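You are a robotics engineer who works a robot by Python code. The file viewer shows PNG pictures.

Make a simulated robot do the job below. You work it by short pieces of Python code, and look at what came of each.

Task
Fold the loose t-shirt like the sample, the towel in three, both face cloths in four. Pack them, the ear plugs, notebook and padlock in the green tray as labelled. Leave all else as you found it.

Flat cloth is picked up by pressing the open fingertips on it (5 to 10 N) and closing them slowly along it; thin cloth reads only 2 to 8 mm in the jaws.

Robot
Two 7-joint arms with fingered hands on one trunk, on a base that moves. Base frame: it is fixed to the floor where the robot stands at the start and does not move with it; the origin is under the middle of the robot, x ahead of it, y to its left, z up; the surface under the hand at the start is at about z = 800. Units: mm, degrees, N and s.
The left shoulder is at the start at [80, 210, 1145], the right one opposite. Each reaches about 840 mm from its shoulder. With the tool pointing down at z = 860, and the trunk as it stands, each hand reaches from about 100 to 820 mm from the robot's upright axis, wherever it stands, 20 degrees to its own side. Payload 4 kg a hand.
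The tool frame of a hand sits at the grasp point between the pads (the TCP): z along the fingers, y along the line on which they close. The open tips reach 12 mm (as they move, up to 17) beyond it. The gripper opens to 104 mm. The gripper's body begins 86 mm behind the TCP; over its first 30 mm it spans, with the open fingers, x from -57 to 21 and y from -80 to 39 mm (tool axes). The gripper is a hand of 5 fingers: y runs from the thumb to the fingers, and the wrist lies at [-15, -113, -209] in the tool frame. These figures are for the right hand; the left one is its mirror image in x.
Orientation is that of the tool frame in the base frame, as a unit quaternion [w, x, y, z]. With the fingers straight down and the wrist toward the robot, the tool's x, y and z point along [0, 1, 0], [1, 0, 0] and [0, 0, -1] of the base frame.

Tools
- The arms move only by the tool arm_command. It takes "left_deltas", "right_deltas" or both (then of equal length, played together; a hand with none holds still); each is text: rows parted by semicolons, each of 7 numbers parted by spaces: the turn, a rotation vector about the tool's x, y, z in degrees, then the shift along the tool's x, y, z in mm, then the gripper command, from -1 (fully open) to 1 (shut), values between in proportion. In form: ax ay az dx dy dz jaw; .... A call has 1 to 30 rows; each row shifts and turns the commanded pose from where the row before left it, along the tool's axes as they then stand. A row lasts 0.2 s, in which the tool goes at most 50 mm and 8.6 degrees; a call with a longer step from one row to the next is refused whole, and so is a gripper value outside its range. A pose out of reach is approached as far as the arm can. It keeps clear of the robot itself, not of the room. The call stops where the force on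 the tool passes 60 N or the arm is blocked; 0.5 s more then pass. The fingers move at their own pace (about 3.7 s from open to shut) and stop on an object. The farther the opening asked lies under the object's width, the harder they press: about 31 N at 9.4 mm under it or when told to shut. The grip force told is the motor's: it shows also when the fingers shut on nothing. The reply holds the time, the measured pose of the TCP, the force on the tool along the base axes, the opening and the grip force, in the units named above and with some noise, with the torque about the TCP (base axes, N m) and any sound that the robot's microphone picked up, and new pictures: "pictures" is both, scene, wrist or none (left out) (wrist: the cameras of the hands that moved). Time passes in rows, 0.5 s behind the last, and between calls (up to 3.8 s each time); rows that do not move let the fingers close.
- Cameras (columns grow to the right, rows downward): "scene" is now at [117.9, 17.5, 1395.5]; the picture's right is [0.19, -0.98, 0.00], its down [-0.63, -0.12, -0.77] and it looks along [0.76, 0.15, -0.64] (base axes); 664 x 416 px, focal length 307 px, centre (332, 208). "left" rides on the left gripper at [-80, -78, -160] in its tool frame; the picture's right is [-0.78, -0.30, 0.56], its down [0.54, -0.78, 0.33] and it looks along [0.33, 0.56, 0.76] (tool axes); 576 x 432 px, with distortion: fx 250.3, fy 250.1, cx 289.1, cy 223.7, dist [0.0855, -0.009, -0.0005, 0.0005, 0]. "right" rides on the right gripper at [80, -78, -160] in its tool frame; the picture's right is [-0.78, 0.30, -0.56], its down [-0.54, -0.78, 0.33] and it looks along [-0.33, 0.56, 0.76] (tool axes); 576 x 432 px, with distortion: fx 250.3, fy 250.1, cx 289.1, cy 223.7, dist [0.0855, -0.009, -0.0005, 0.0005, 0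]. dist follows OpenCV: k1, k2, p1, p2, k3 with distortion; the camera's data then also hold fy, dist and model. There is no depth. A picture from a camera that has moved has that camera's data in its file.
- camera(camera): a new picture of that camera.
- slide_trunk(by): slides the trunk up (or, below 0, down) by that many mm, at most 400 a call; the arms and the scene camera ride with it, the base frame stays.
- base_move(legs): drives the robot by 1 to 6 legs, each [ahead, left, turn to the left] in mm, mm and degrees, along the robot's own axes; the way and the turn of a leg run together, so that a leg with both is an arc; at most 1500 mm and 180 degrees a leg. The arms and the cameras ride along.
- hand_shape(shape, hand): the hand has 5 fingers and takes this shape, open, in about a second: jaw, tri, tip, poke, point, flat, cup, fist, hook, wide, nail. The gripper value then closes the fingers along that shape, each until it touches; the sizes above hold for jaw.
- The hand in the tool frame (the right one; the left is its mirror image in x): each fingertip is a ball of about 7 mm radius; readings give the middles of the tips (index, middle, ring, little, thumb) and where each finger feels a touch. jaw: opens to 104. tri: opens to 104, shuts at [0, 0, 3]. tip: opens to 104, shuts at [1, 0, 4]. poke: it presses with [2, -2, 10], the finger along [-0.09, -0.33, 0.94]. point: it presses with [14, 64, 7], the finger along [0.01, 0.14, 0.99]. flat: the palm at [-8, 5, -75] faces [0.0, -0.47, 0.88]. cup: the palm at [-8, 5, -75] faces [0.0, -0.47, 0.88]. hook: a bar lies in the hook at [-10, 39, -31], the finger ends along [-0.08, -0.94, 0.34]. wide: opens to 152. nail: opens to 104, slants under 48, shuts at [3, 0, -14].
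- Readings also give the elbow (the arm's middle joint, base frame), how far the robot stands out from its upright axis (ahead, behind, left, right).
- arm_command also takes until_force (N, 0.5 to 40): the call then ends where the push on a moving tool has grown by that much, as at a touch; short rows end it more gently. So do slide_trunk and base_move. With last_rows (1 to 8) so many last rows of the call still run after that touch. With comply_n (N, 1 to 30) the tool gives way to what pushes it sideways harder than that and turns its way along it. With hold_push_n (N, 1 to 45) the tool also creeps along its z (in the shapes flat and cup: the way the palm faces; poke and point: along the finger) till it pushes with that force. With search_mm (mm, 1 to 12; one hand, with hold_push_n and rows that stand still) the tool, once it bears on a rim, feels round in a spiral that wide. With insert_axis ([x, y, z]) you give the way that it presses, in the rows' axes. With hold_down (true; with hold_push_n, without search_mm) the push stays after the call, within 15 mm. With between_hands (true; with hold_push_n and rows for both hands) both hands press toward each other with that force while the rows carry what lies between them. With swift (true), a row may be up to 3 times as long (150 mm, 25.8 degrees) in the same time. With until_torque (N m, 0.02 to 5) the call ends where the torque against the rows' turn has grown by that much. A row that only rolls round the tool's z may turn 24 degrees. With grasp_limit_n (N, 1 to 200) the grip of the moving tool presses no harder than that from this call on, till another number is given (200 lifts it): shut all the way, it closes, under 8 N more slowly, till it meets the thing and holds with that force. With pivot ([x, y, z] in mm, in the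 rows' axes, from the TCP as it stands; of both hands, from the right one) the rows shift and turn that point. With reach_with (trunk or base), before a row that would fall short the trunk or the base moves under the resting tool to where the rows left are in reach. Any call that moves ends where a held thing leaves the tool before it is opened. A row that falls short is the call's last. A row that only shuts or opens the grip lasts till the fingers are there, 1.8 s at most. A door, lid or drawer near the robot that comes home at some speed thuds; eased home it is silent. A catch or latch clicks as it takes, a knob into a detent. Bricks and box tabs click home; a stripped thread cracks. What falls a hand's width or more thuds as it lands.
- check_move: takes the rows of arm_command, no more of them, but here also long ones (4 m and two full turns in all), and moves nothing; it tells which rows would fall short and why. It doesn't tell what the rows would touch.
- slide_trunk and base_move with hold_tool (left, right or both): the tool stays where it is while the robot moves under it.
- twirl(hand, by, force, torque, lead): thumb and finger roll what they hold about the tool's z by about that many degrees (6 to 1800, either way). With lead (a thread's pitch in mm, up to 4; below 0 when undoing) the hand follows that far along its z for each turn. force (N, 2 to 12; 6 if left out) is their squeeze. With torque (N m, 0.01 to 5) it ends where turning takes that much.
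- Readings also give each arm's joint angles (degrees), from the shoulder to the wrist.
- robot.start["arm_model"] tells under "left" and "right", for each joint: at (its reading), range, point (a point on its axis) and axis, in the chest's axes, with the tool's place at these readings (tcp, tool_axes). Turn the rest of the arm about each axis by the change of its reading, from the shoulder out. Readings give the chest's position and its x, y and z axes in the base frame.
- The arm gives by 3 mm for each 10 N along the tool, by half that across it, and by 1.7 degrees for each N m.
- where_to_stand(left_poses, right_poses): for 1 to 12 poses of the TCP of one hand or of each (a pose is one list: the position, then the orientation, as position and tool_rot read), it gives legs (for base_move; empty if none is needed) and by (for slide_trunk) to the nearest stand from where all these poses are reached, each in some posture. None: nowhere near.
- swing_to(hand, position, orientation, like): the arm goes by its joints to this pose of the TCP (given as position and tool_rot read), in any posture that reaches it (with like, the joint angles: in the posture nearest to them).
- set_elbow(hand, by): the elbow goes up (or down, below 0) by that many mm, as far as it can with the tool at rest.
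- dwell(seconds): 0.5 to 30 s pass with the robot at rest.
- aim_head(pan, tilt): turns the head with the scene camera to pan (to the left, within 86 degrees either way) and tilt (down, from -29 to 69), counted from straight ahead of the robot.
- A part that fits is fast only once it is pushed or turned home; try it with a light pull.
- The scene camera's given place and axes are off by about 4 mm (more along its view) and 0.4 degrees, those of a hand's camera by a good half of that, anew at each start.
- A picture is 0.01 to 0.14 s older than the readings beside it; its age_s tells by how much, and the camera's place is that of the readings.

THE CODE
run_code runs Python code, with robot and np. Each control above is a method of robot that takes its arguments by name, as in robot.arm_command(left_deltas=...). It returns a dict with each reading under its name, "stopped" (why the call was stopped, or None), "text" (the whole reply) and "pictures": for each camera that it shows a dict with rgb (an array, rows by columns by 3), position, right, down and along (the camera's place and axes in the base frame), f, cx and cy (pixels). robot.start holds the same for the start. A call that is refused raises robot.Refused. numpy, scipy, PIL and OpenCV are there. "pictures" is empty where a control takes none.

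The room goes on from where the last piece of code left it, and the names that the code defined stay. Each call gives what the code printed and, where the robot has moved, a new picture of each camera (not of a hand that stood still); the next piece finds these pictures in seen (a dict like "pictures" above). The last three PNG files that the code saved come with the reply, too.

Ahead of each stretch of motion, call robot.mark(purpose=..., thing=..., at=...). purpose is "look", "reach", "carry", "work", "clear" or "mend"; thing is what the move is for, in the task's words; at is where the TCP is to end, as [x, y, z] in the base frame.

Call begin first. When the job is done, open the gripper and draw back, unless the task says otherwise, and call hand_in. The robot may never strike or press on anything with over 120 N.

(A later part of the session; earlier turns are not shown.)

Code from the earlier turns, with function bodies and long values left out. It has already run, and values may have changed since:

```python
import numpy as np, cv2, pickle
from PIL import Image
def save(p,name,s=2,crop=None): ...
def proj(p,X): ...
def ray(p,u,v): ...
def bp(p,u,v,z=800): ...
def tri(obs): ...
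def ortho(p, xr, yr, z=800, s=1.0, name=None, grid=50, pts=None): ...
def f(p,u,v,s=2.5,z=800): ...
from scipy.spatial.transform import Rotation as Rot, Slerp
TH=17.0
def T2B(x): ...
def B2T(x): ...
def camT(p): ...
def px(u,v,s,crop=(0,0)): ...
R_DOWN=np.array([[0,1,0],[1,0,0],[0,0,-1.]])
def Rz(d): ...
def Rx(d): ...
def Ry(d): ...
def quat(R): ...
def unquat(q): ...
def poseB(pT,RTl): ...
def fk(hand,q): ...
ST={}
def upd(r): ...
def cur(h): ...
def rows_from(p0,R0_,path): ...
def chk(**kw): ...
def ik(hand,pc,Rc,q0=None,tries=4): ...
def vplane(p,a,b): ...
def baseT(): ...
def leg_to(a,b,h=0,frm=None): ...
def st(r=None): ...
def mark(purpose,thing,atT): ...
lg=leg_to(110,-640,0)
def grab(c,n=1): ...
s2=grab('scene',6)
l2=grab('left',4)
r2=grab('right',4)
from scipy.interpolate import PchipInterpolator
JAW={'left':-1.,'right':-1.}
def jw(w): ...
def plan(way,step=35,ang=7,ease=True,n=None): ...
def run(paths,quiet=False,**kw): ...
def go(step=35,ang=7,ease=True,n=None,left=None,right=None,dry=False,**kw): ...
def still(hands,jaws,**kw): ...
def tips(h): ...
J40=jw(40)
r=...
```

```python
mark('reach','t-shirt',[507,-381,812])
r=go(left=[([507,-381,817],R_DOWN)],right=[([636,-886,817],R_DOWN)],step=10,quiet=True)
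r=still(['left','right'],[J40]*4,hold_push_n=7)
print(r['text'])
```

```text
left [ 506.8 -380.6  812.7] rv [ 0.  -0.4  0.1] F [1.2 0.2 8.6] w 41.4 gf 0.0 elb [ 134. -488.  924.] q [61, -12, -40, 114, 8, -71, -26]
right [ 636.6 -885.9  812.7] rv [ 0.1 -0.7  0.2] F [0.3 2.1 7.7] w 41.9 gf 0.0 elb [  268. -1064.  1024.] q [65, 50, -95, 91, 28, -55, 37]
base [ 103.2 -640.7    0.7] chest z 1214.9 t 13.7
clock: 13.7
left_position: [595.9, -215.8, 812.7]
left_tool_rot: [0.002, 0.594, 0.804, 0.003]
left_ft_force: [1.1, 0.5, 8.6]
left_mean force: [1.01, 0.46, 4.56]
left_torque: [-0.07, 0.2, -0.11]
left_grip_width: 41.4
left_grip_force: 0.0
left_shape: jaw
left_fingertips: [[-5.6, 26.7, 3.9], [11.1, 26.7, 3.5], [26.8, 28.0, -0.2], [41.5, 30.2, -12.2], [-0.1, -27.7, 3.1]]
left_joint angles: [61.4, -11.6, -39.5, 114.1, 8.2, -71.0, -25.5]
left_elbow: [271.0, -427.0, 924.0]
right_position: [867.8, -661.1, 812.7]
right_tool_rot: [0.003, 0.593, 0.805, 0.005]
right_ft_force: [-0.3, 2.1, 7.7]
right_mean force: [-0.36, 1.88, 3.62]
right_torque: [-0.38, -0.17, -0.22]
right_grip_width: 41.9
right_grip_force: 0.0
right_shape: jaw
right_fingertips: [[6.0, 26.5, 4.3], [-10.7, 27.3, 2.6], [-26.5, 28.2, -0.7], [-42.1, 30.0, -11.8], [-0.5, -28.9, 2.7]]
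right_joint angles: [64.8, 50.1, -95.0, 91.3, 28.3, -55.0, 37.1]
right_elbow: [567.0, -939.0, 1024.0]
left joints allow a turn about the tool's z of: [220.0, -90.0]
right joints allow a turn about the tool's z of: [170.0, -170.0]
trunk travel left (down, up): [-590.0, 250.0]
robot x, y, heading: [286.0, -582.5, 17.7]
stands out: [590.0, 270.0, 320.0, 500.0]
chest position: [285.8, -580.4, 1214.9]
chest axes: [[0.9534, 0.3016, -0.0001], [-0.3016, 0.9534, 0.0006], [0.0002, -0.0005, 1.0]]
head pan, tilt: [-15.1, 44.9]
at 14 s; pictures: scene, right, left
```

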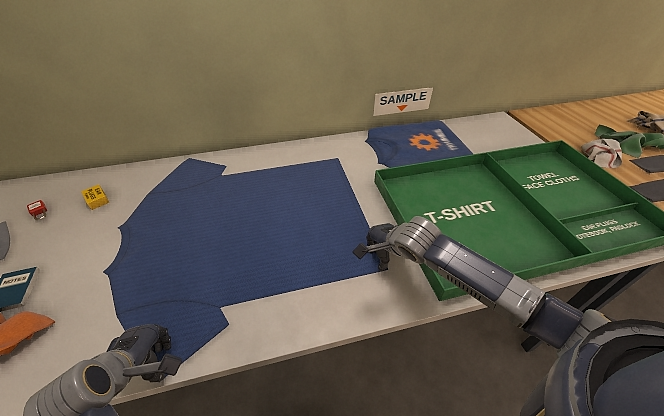

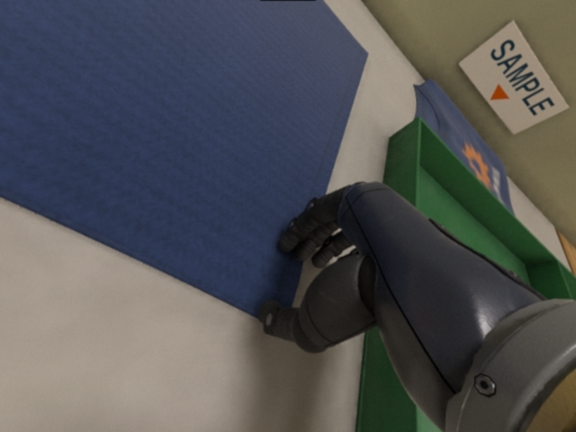

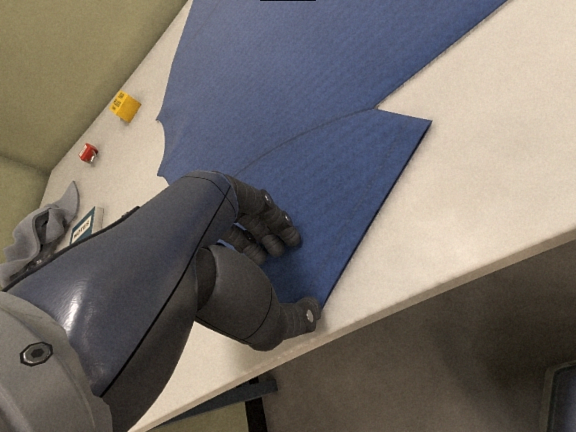

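```python
r=still(['left','right'],list(np.linspace(J40,1,7)[1:])+[1,1],hold_push_n=7)
mark('work','t-shirt',[495,-381,835])
r=go(left=[([497,-381,832],R_DOWN)],right=[([626,-886,832],R_DOWN)],step=8,pictures='both')
print(r['text'][-700:])
save(r['pictures']['left'],'a.png',4,crop=(170,140,450,380));save(r['pictures']['right'],'b.png',4,crop=(140,140,420,380))
```

```text
left [ 507.4 -380.7  811.6] rv [-0.1 -0.8  0.1] F [1.8 0.3 7.1] w 6.2 gf 31.2 elb [ 134. -489.  925.] q [61, -12, -39, 114, 8, -70, -26]
right [ 636.3 -884.1  812.2] rv [ 0.1 -0.8 -0.2] F [-0.3  2.7  7.6] w 7.6 gf 31.2 elb [  268. -1063.  1022.] q [65, 50, -95, 91, 28, -55, 38]
base [ 103.2 -640.7    0.7] chest z 1214.8 t 16.8
left [ 496.8 -381.6  828. ] rv [ 0.1  0.4 -0.2] F [ 1.2 -0.8 -2.4] w 4.3 gf 31.0 elb [ 133. -489.  925.] q [61, -12, -39, 118, 7, -75, -25]
right [ 625.6 -887.2  827.3] rv [-0.3  0.6  0.2] F [ 0.1  3.7 -2.7] w 3.1 gf 30.8 elb [  264. -1070.  1028.] q [66, 51, -95, 95, 30, -59, 37]
base [ 103.2 -640.7    0.7] chest z 1214.7 t 18.3
-0.41]
right_grip_width: 3.1
right_grip_force: 30.8
right_shape: jaw
right_fingertips: [[6.7, 10.6, 4.2], [-11.7, 10.3, 4.2], [-27.1, 3.9, -0.1], [-43.7, 7.4, -11.5], [-1.0, 2.6, 0.0]]
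right_joint angles: [66.3, 51.1, -94.6, 95.2, 29.7, -59.1, 36.8]
right_elbow: [565.0, -946.0, 1028.0]
left joints allow a turn about the tool's z of: [220.0, -90.0]
right joints allow a turn about the tool's z of: [150.0, -180.0]
trunk travel left (down, up): [-590.0, 250.0]
robot x, y, heading: [286.0, -582.5, 17.7]
stands out: [570.0, 270.0, 310.0, 510.0]
chest position: [287.8, -579.8, 1214.7]
chest axes: [[0.9534, 0.3016, -0.0019], [-0.3016, 0.9534, 0.0006], [0.002, 0.0, 1.0]]
head pan, tilt: [-15.1, 44.9]
at 18 s; pictures: scene, right, left, a.png, b.png
```

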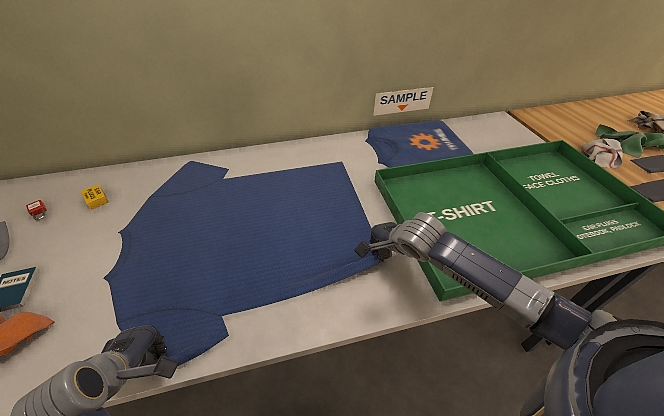

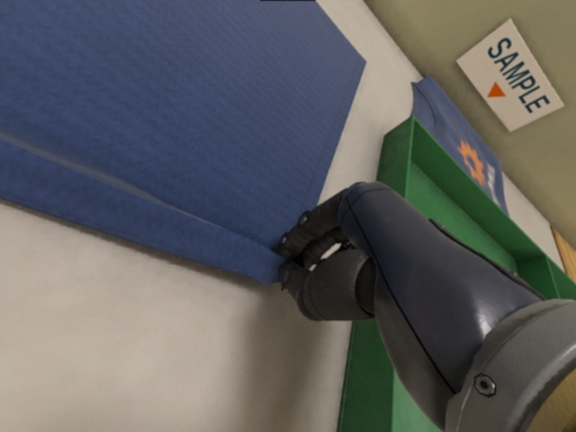

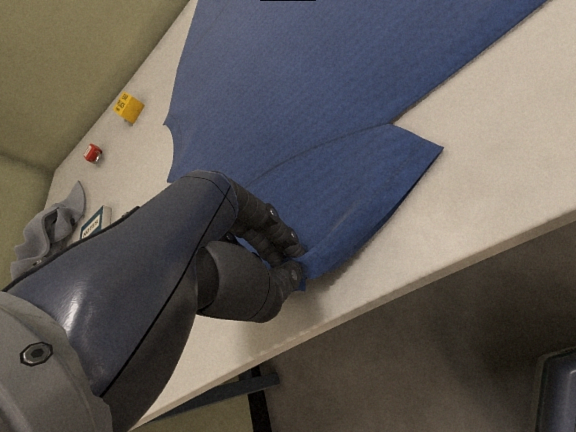

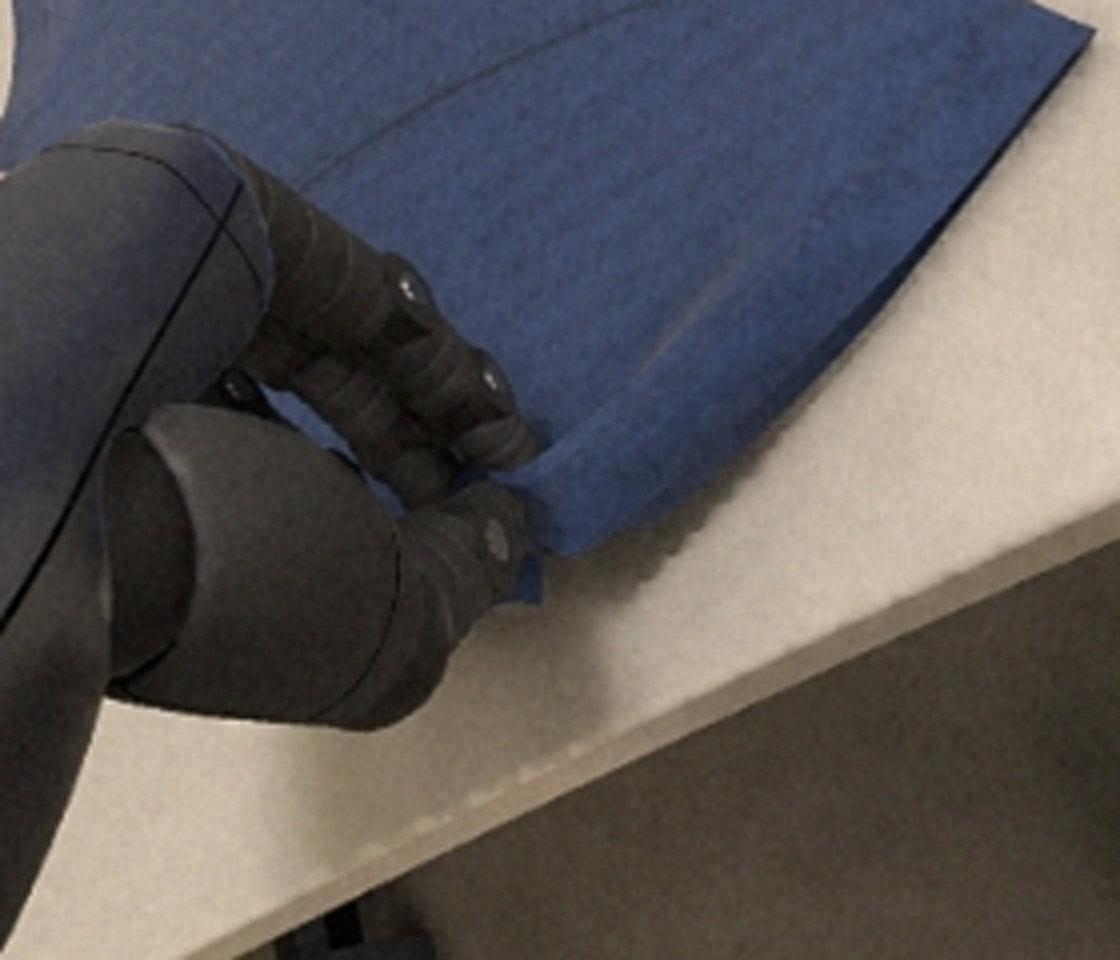

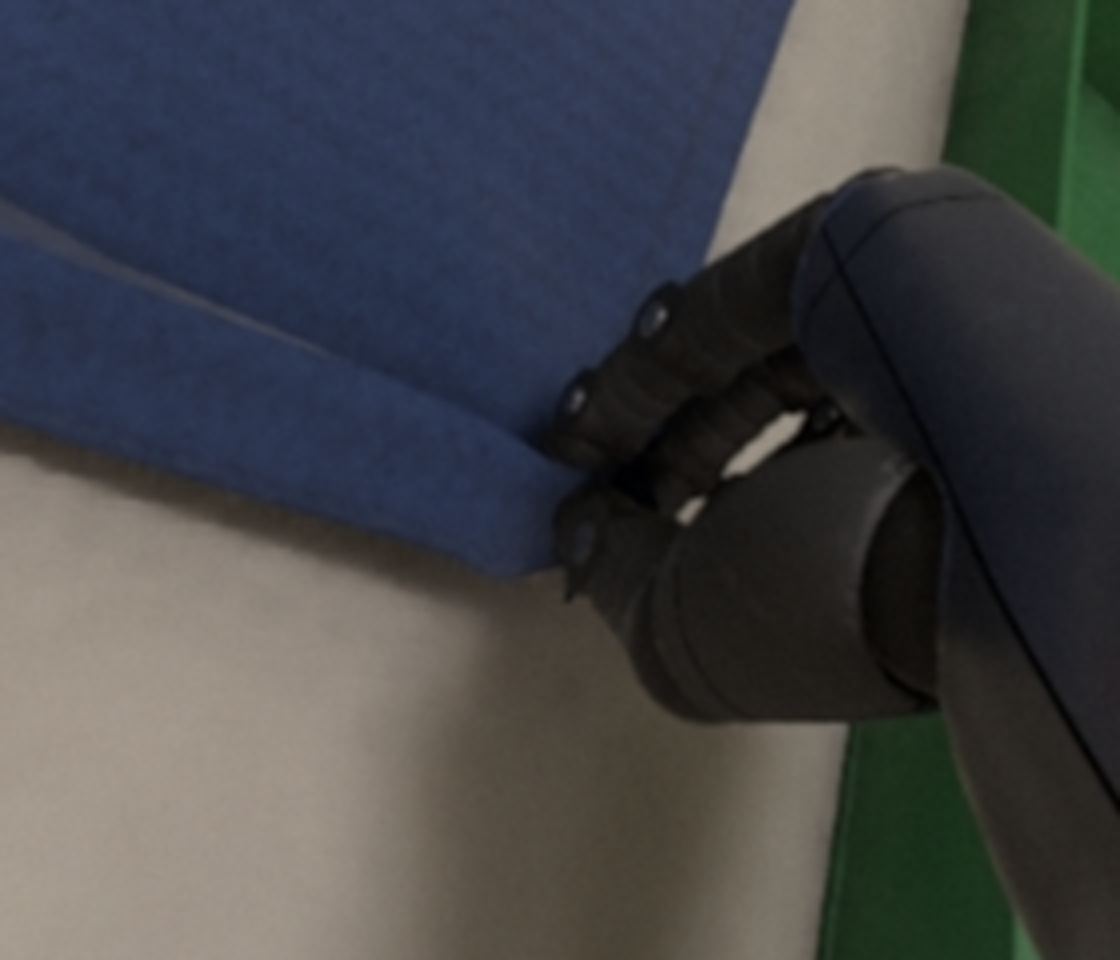

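```python
mark('work','t-shirt',[387,-381,828])
r=go(left=[([387,-381,828],R_DOWN)],right=[([516,-887,828],R_DOWN)],step=18)
s3=grab('scene',3)
ortho(s3,(330,1200),(-1050,-100),s=1.4,name='o0.png',grid=50)
```

```text
left [ 386.3 -380.9  828.1] rv [ 0.3  0.4 -0. ] F [ 1.6 -0.6 -1.2] w 4.3 gf 31.7 elb [ 105. -610.  989.] q [69, -38, -20, 132, 18, -74, -58]
right [ 515.3 -887.1  827.8] rv [ 0.   0.2 -0.2] F [ 0.4  2.  -0.7] w 3.1 gf 30.5 elb [  158. -1077.  1024.] q [93, 49, -116, 116, 20, -60, 40]
base [ 103.2 -640.7    0.7] chest z 1215.0 t 20.9
at 21 s; pictures: scene, right, left, o0.png
```

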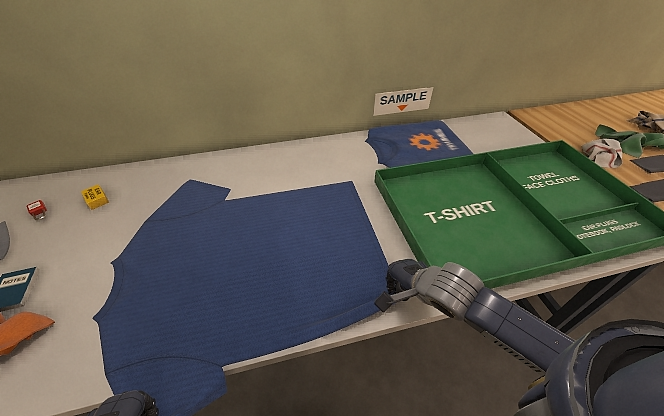

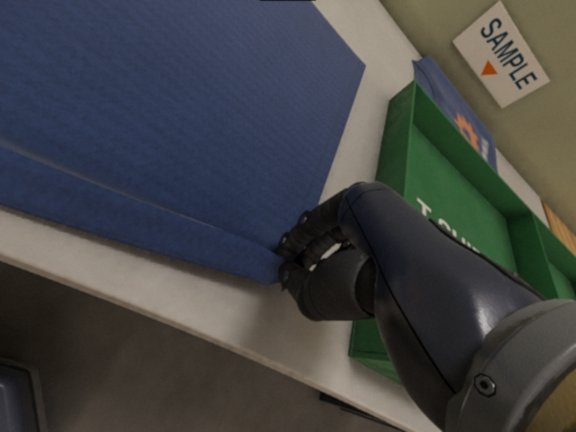

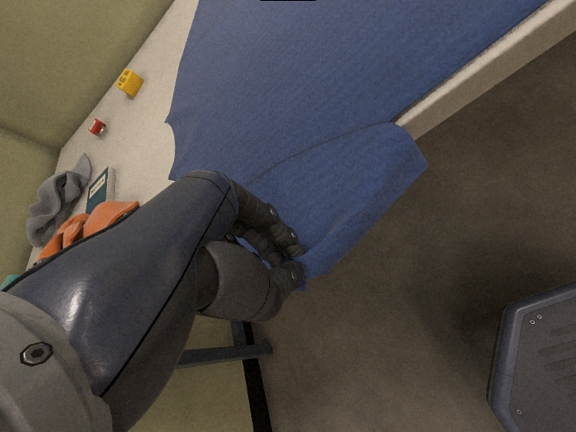

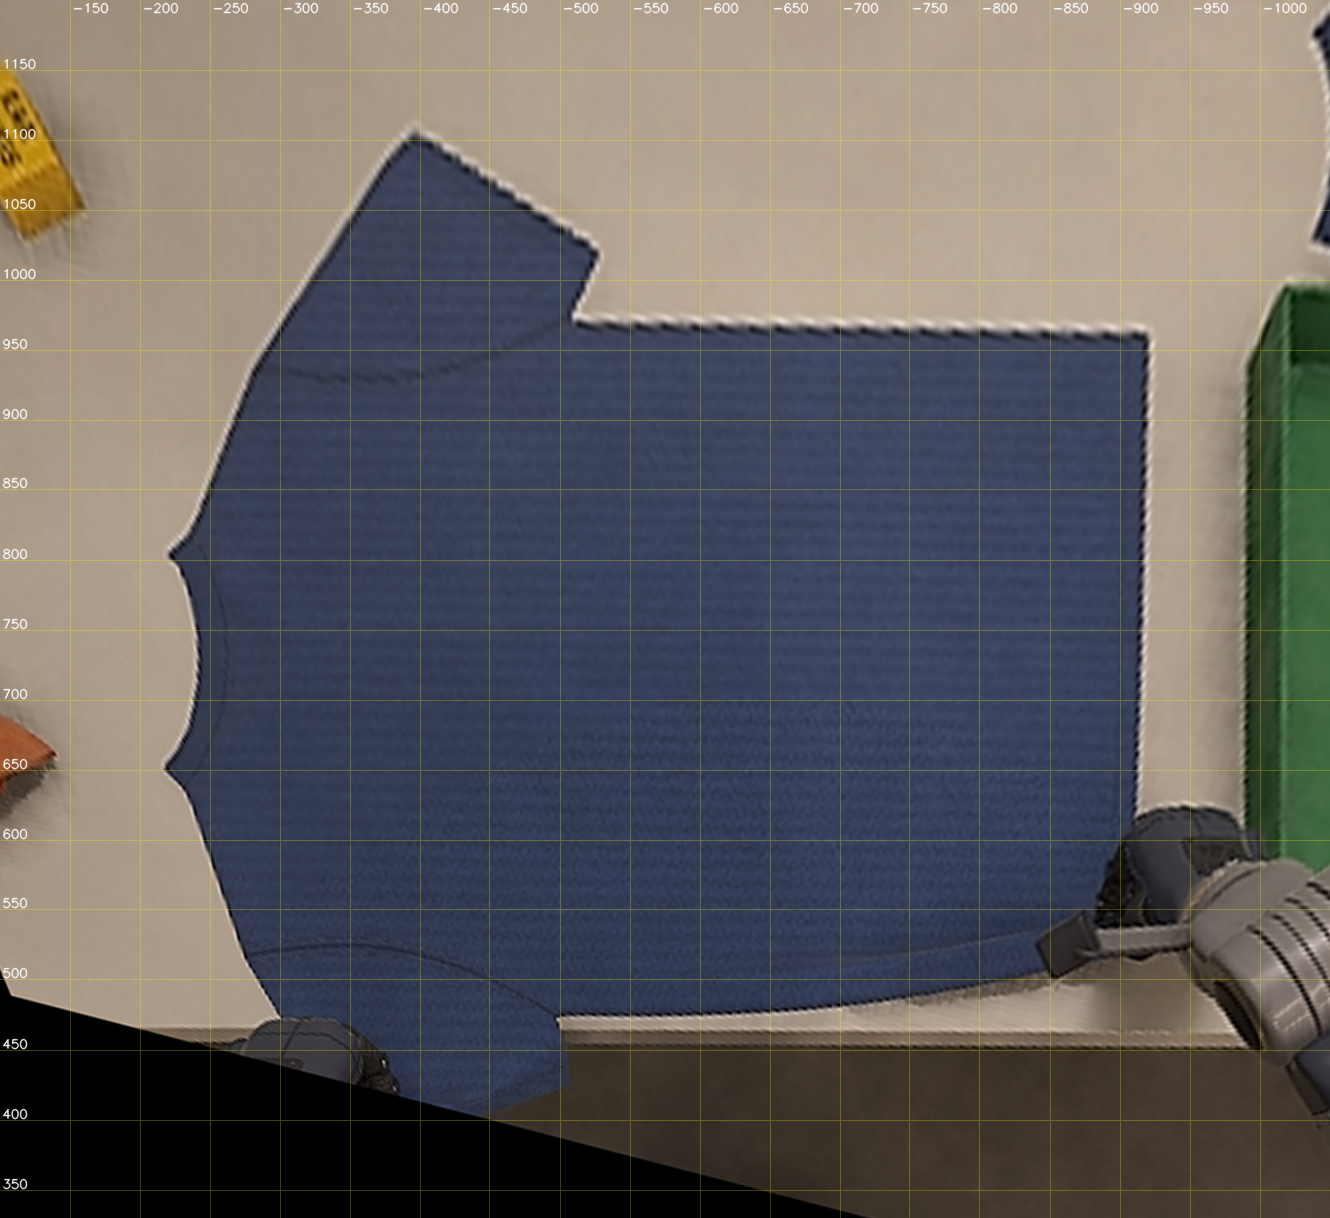

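```python
def arc(p0,p1,h,R0_,R1_,n=6,j=None,pw=1.0):
    p0=np.array(p0,float);p1=np.array(p1,float);sl=Slerp([0,1],Rot.from_matrix([R0_,R1_]));out=[]
    for k in range(1,n+1):
        ph=np.pi*k/n;s=(1-np.cos(ph))/2
        out.append((p0+(p1-p0)*s+np.array([0,0,h*np.sin(ph)]),sl((k/n)**pw).as_matrix(),j))
    return out
Rt=Ry(20)@R_DOWN
print(Rt[:,2])
mark('work','t-shirt',[728,-387,836])
r=go(left=arc(cur('left')[0],[728,-388,838],140,R_DOWN,Rt,8),right=arc(cur('right')[0],[594,-889,832],48,R_DOWN,Rt,8),step=24)
s3=grab('scene',3)
ortho(s3,(430,1200),(-1050,-100),s=1.4,name='o0.png',grid=50)
```

```text
[-0.34202014  0.         -0.93969262]
left [ 728.2 -387.6  838.7] rv [-0.5 20.  -0.2] F [-0.4  1.5  1.2] w 4.2 gf 31.0 elb [ 396. -321. 1034.] q [23, 56, -43, 49, 32, -78, 8]
right [ 594.9 -888.2  832.7] rv [ 0.1 19.7  0. ] F [ 0.7  1.9 -2.1] w 3.1 gf 31.6 elb [  306. -1070.  1054.] q [58, 58, -88, 89, 48, -76, 32]
base [ 103.2 -640.7    0.7] chest z 1214.9 t 26.0
at 26 s; pictures: scene, right, left, o0.png
```

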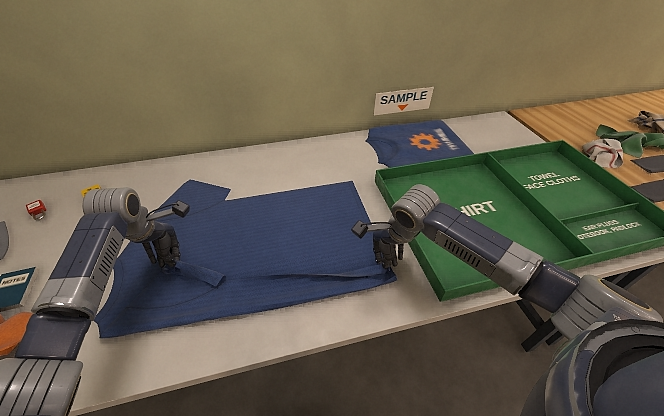

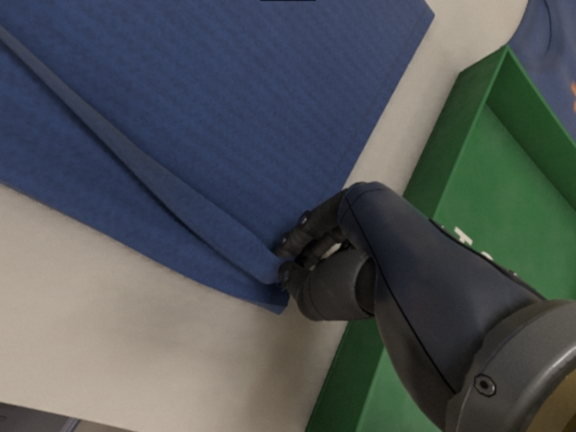

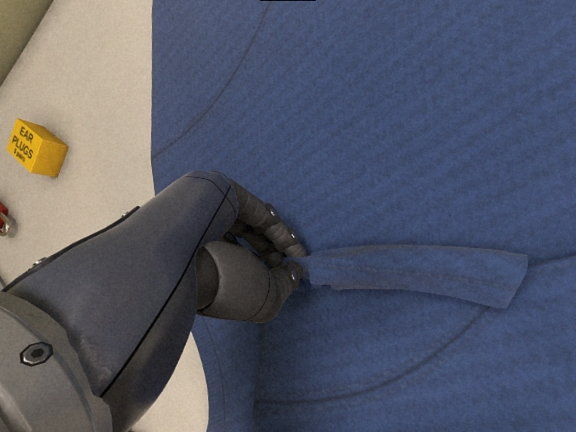

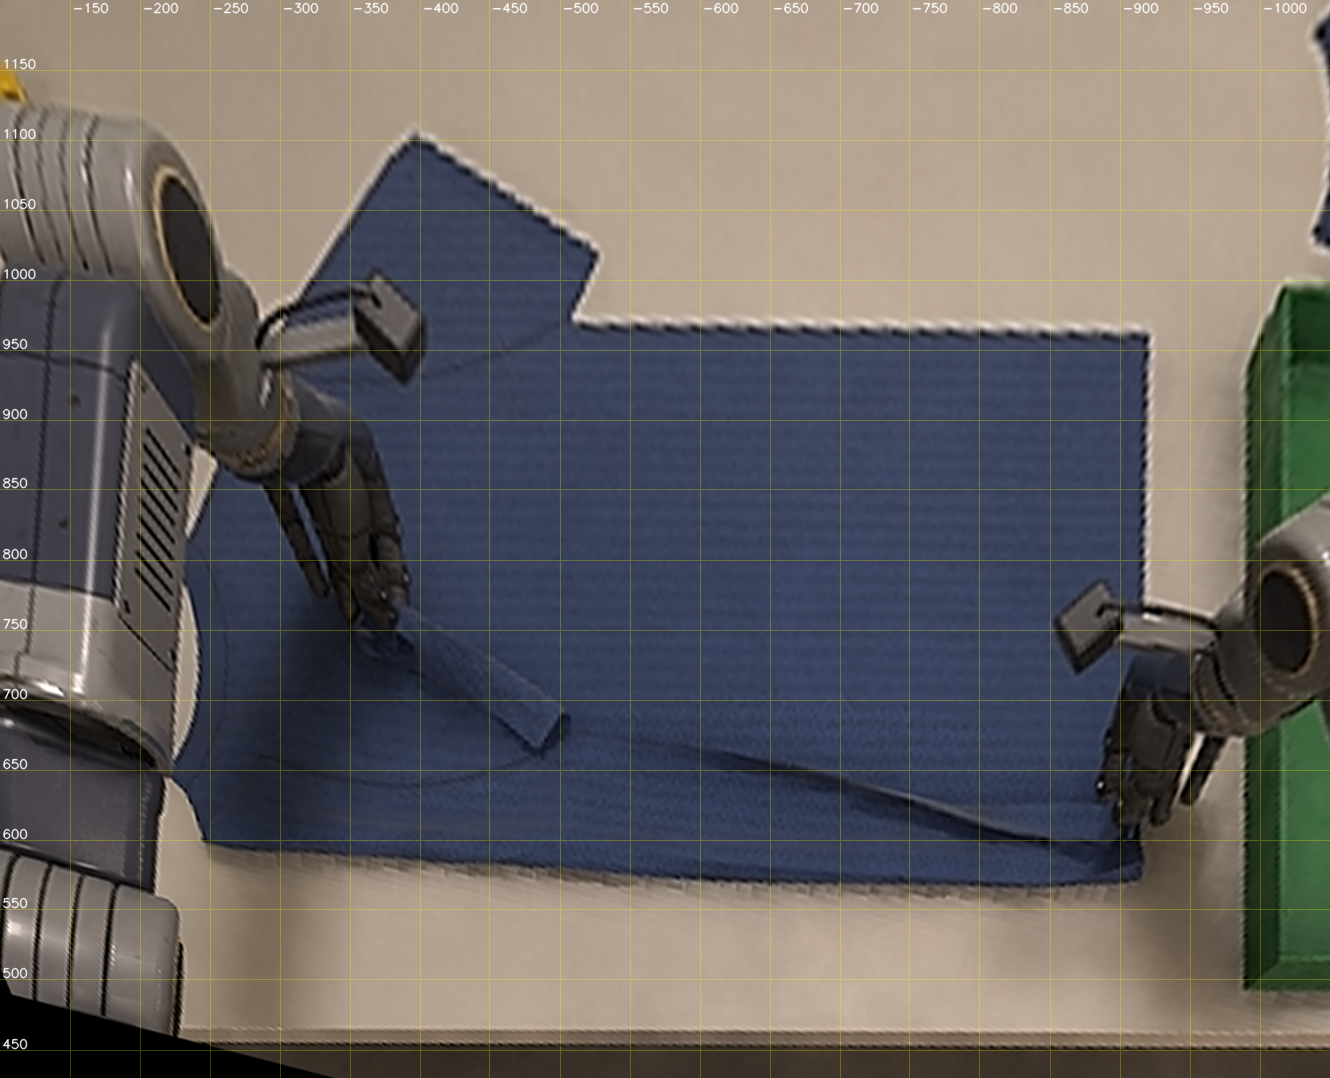

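```python
Rt2=Ry(28)@R_DOWN
mark('work','t-shirt',[713,-388,828])
r=go(left=[([713,-388,827],Rt2)],right=[([594,-889,826],Rt2)],step=8,quiet=True)
s3=grab('scene',2);ortho(s3,(430,900),(-1050,-100),s=1.4,name='o0.png',grid=50)
mark('clear','t-shirt',[760,-388,900])
r=go(left=[([714,-388,833],Rt2,jw(30))],right=[([595,-889,832],Rt2,jw(30))],n=5,ease=False,quiet=True)
r=go(left=[([735,-388,860],Rt2,J40),([765,-388,910],Rt,J40)],right=[([616,-889,860],Rt2,J40),([660,-889,910],Rt,J40)],step=20)
s3=grab('scene',3);ortho(s3,(430,1200),(-1050,-100),s=1.4,name='o1.png',grid=50)
```

```text
left [ 764.1 -388.2  909.9] rv [ 0.2 20.3 -0.1] F [-1.3  0.2  0.7] w 38.4 gf 0.1 elb [ 435. -332. 1085.] q [18, 67, -39, 39, 34, -82, 6]
right [ 659.6 -889.3  910.3] rv [ 0.1 20.   0. ] F [-0.6  3.1 -2.8] w 39.8 gf 0.1 elb [  367. -1060.  1104.] q [46, 69, -78, 77, 59, -82, 28]
base [ 103.2 -640.7    0.7] chest z 1214.9 t 31.1
at 31 s; pictures: scene, right, left, o0.png, o1.png
```

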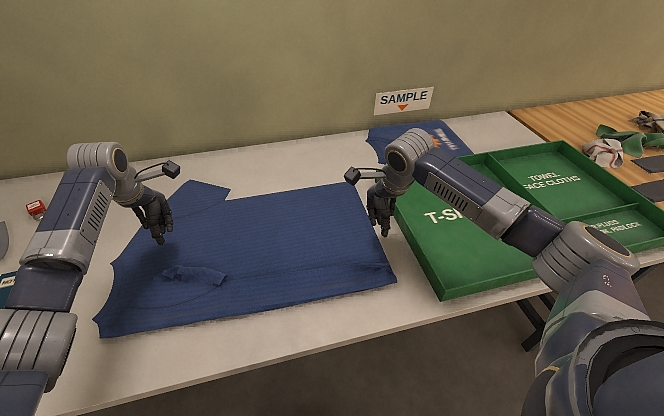

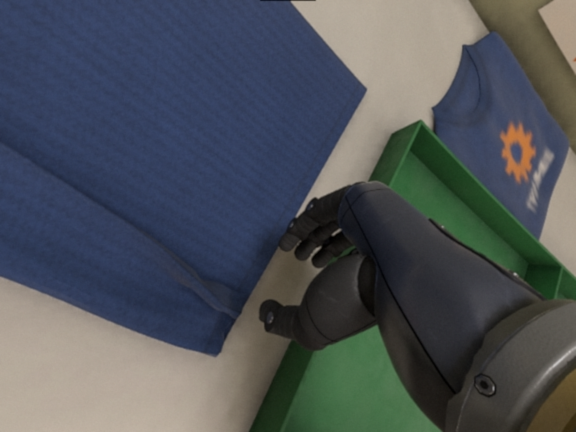

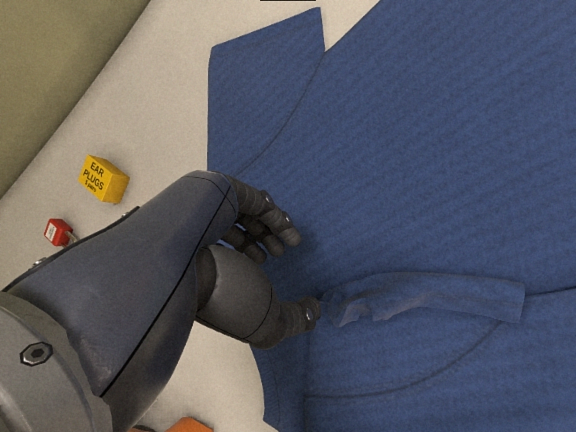

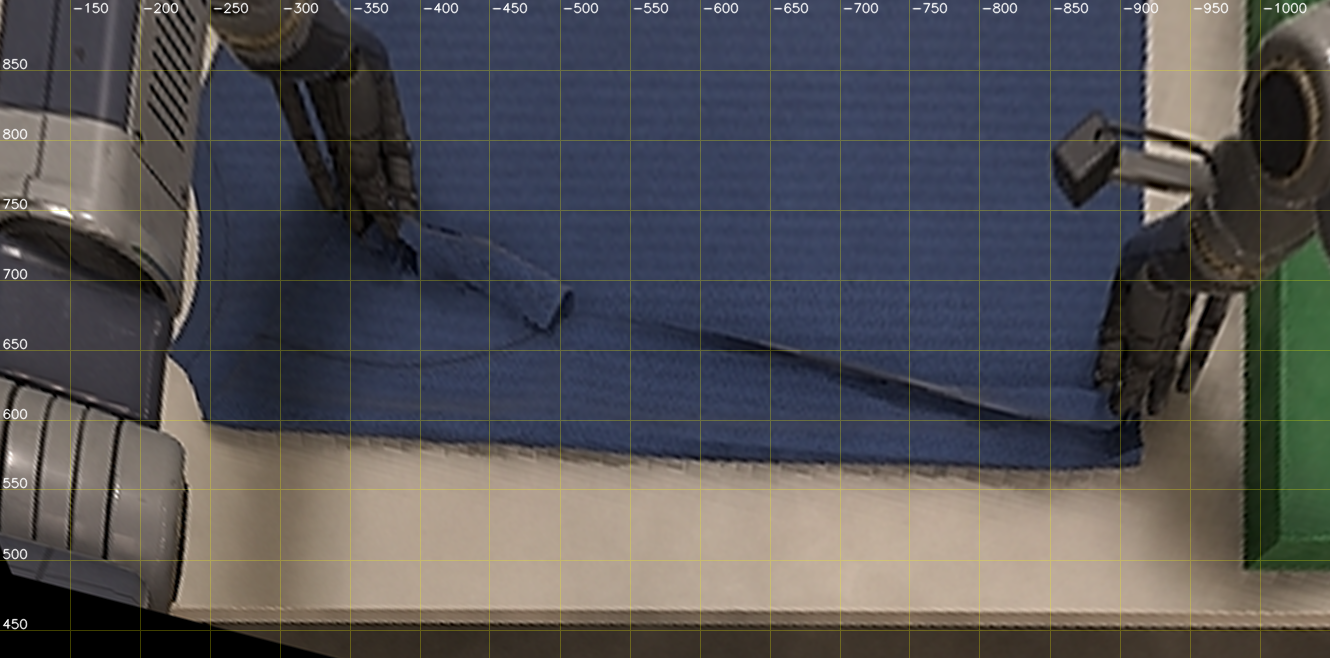

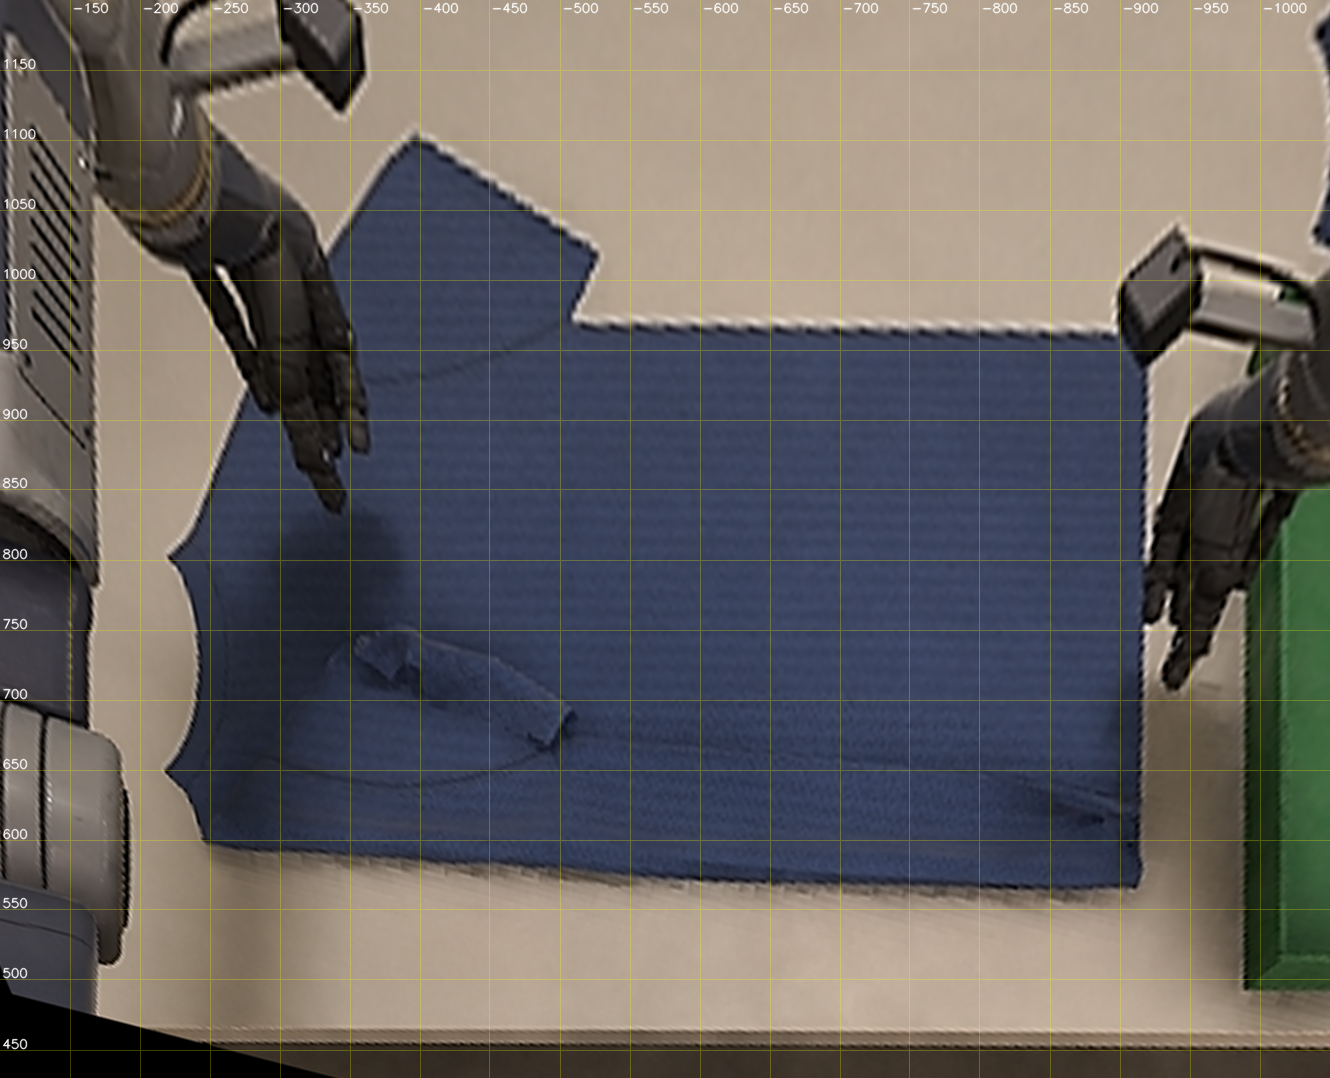

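```python
l3=grab('left',4);r3=grab('right',4)
ortho(r3,(880,1300),(-1480,-980),z=808,s=2.2,name='a.png')
def enh(fn,lo=10,hi=150):
    im=np.array(Image.open(fn)).astype(float);Image.fromarray((np.clip((im-lo)/(hi-lo),0,1)*255).astype(np.uint8)).save(fn)
ortho(l3,(560,860),(-620,-220),z=806,s=3,name='b.png');enh('b.png')
ortho(r3,(520,820),(-1000,-600),z=804,s=3,name='c.png');enh('c.png')
```

```text
at 31 s; pictures: a.png, b.png, c.png
```

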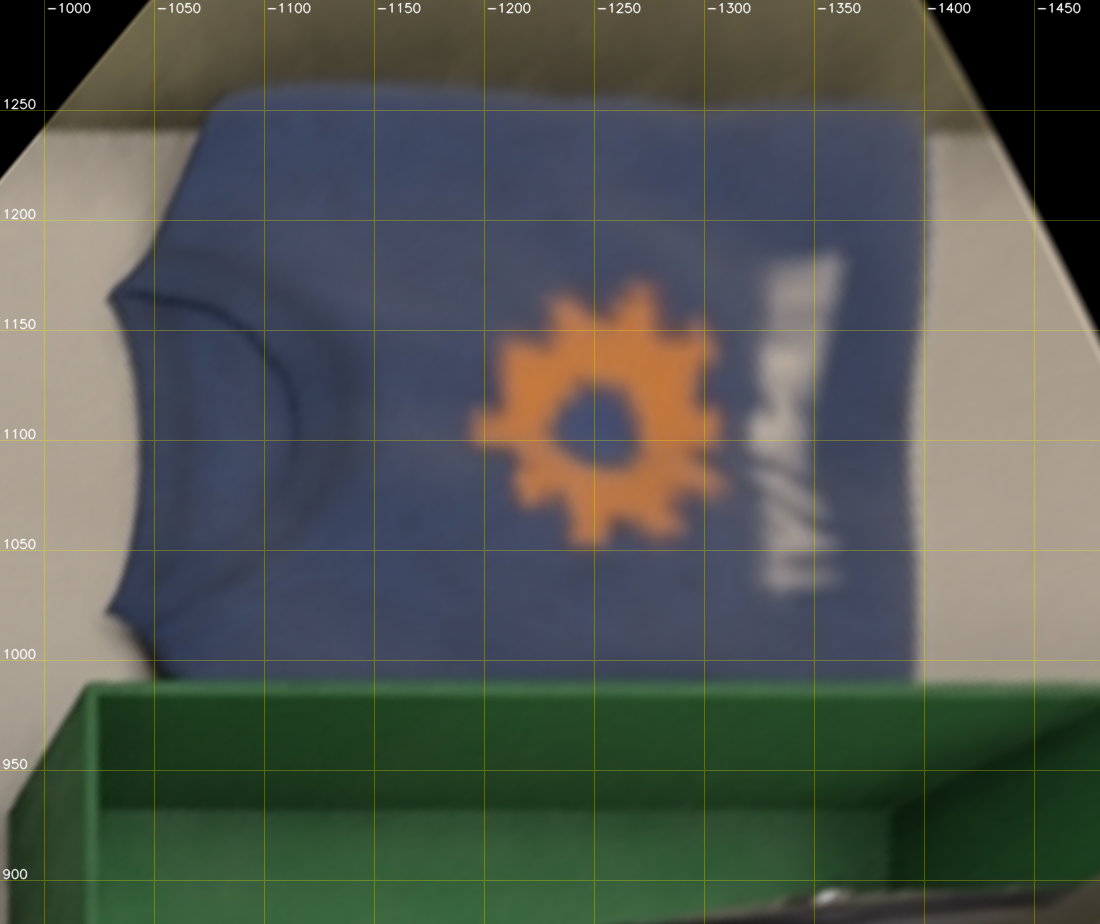

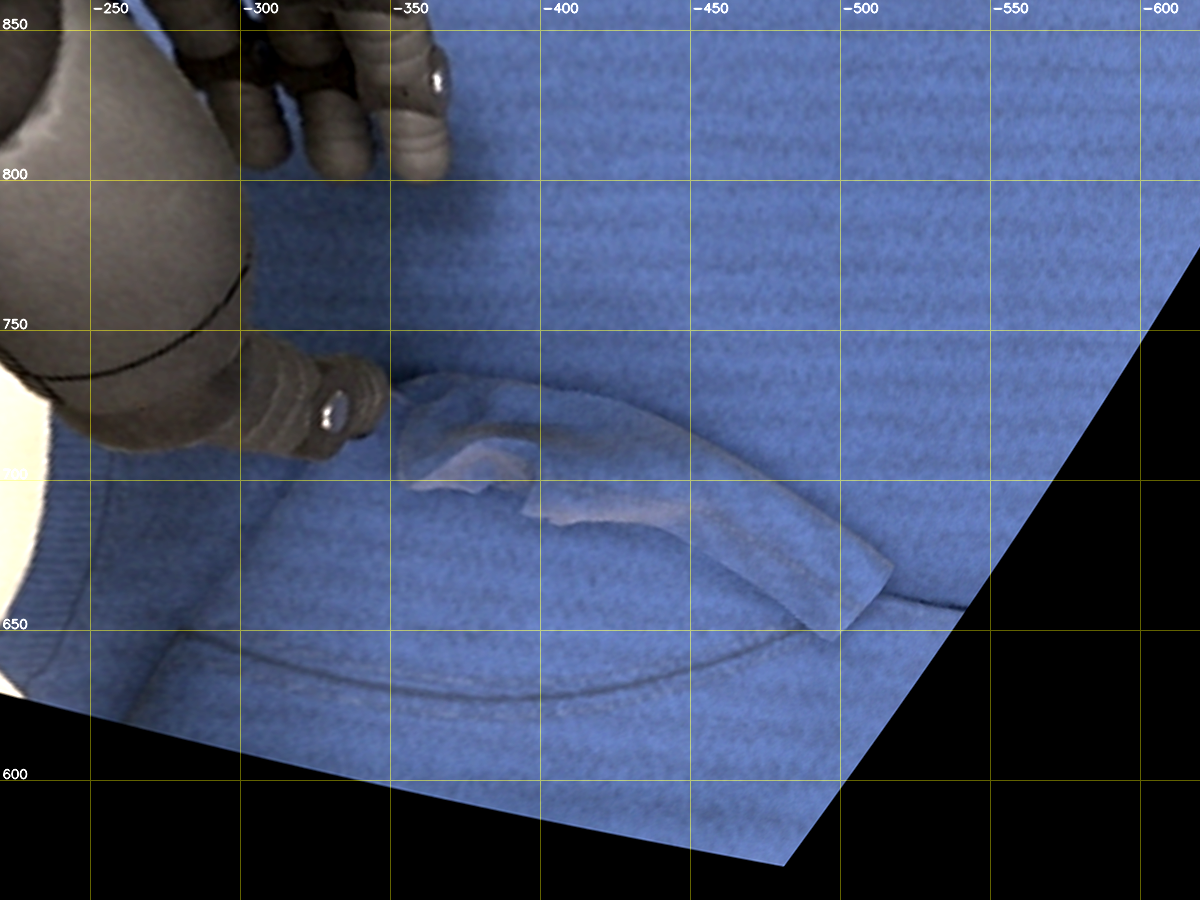

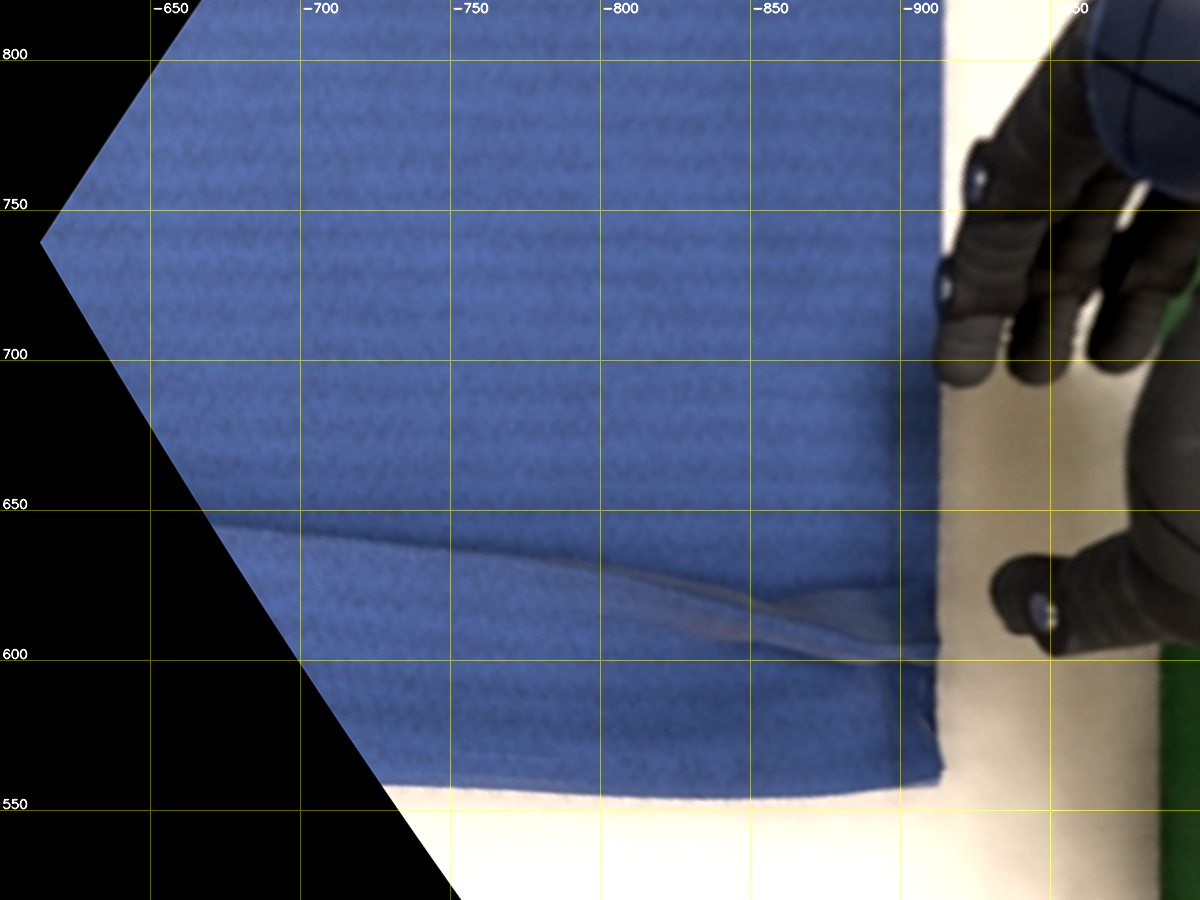

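```python
mark('reach','t-shirt',[1068,-397,835])
r=robot.base_move(legs=[leg_to(365,-641,0)]);st(r)
upd(robot.aim_head(pan=0,tilt=62))
J32=jw(32)
r=go(left=[([1066,-397,835],R_DOWN,J32)],right=[([931,-899,835],R_DOWN,J32)],step=22)
l3=grab('left',2);r3=grab('right',2)
ortho(l3,(950,1200),(-600,-250),z=802,s=3,name='b.png',pts=tips('left'))
ortho(r3,(820,1070),(-1000,-650),z=802,s=3,name='c.png',pts=tips('right'))
```

```text
left [1024.2 -395.1  910.1] rv [ 0.3 20.3 -0.6] F [-0.8  0.1  0. ] w 38.4 gf 0.0 elb [ 695. -335. 1085.] q [18, 67, -39, 39, 34, -82, 6]
right [ 915.1 -895.2  910.3] rv [ 0.2 20.1 -0.5] F [-1.5  1.9 -0.9] w 39.8 gf 0.0 elb [  620. -1063.  1104.] q [46, 69, -78, 77, 59, -82, 28]
base [ 3.633e+02 -6.373e+02 -1.000e-01] chest z 1214.9 t 33.9
left [1066.4 -396.3  834.4] rv [-0.1 -0.1 -0.2] F [0.4 0.3 0.2] w 33.7 gf 0.0 elb [ 653. -334. 1024.] q [21, 53, -40, 45, 27, -54, 8]
right [ 931.7 -899.   835.2] rv [-0.  -0.2 -0.2] F [-0.9  2.6 -0.3] w 32.6 gf 0.1 elb [  554. -1064.  1039.] q [58, 54, -88, 85, 35, -56, 33]
base [ 3.633e+02 -6.373e+02 -1.000e-01] chest z 1215.5 t 37.3
at 37 s; pictures: scene, right, left, b.png, c.png
```

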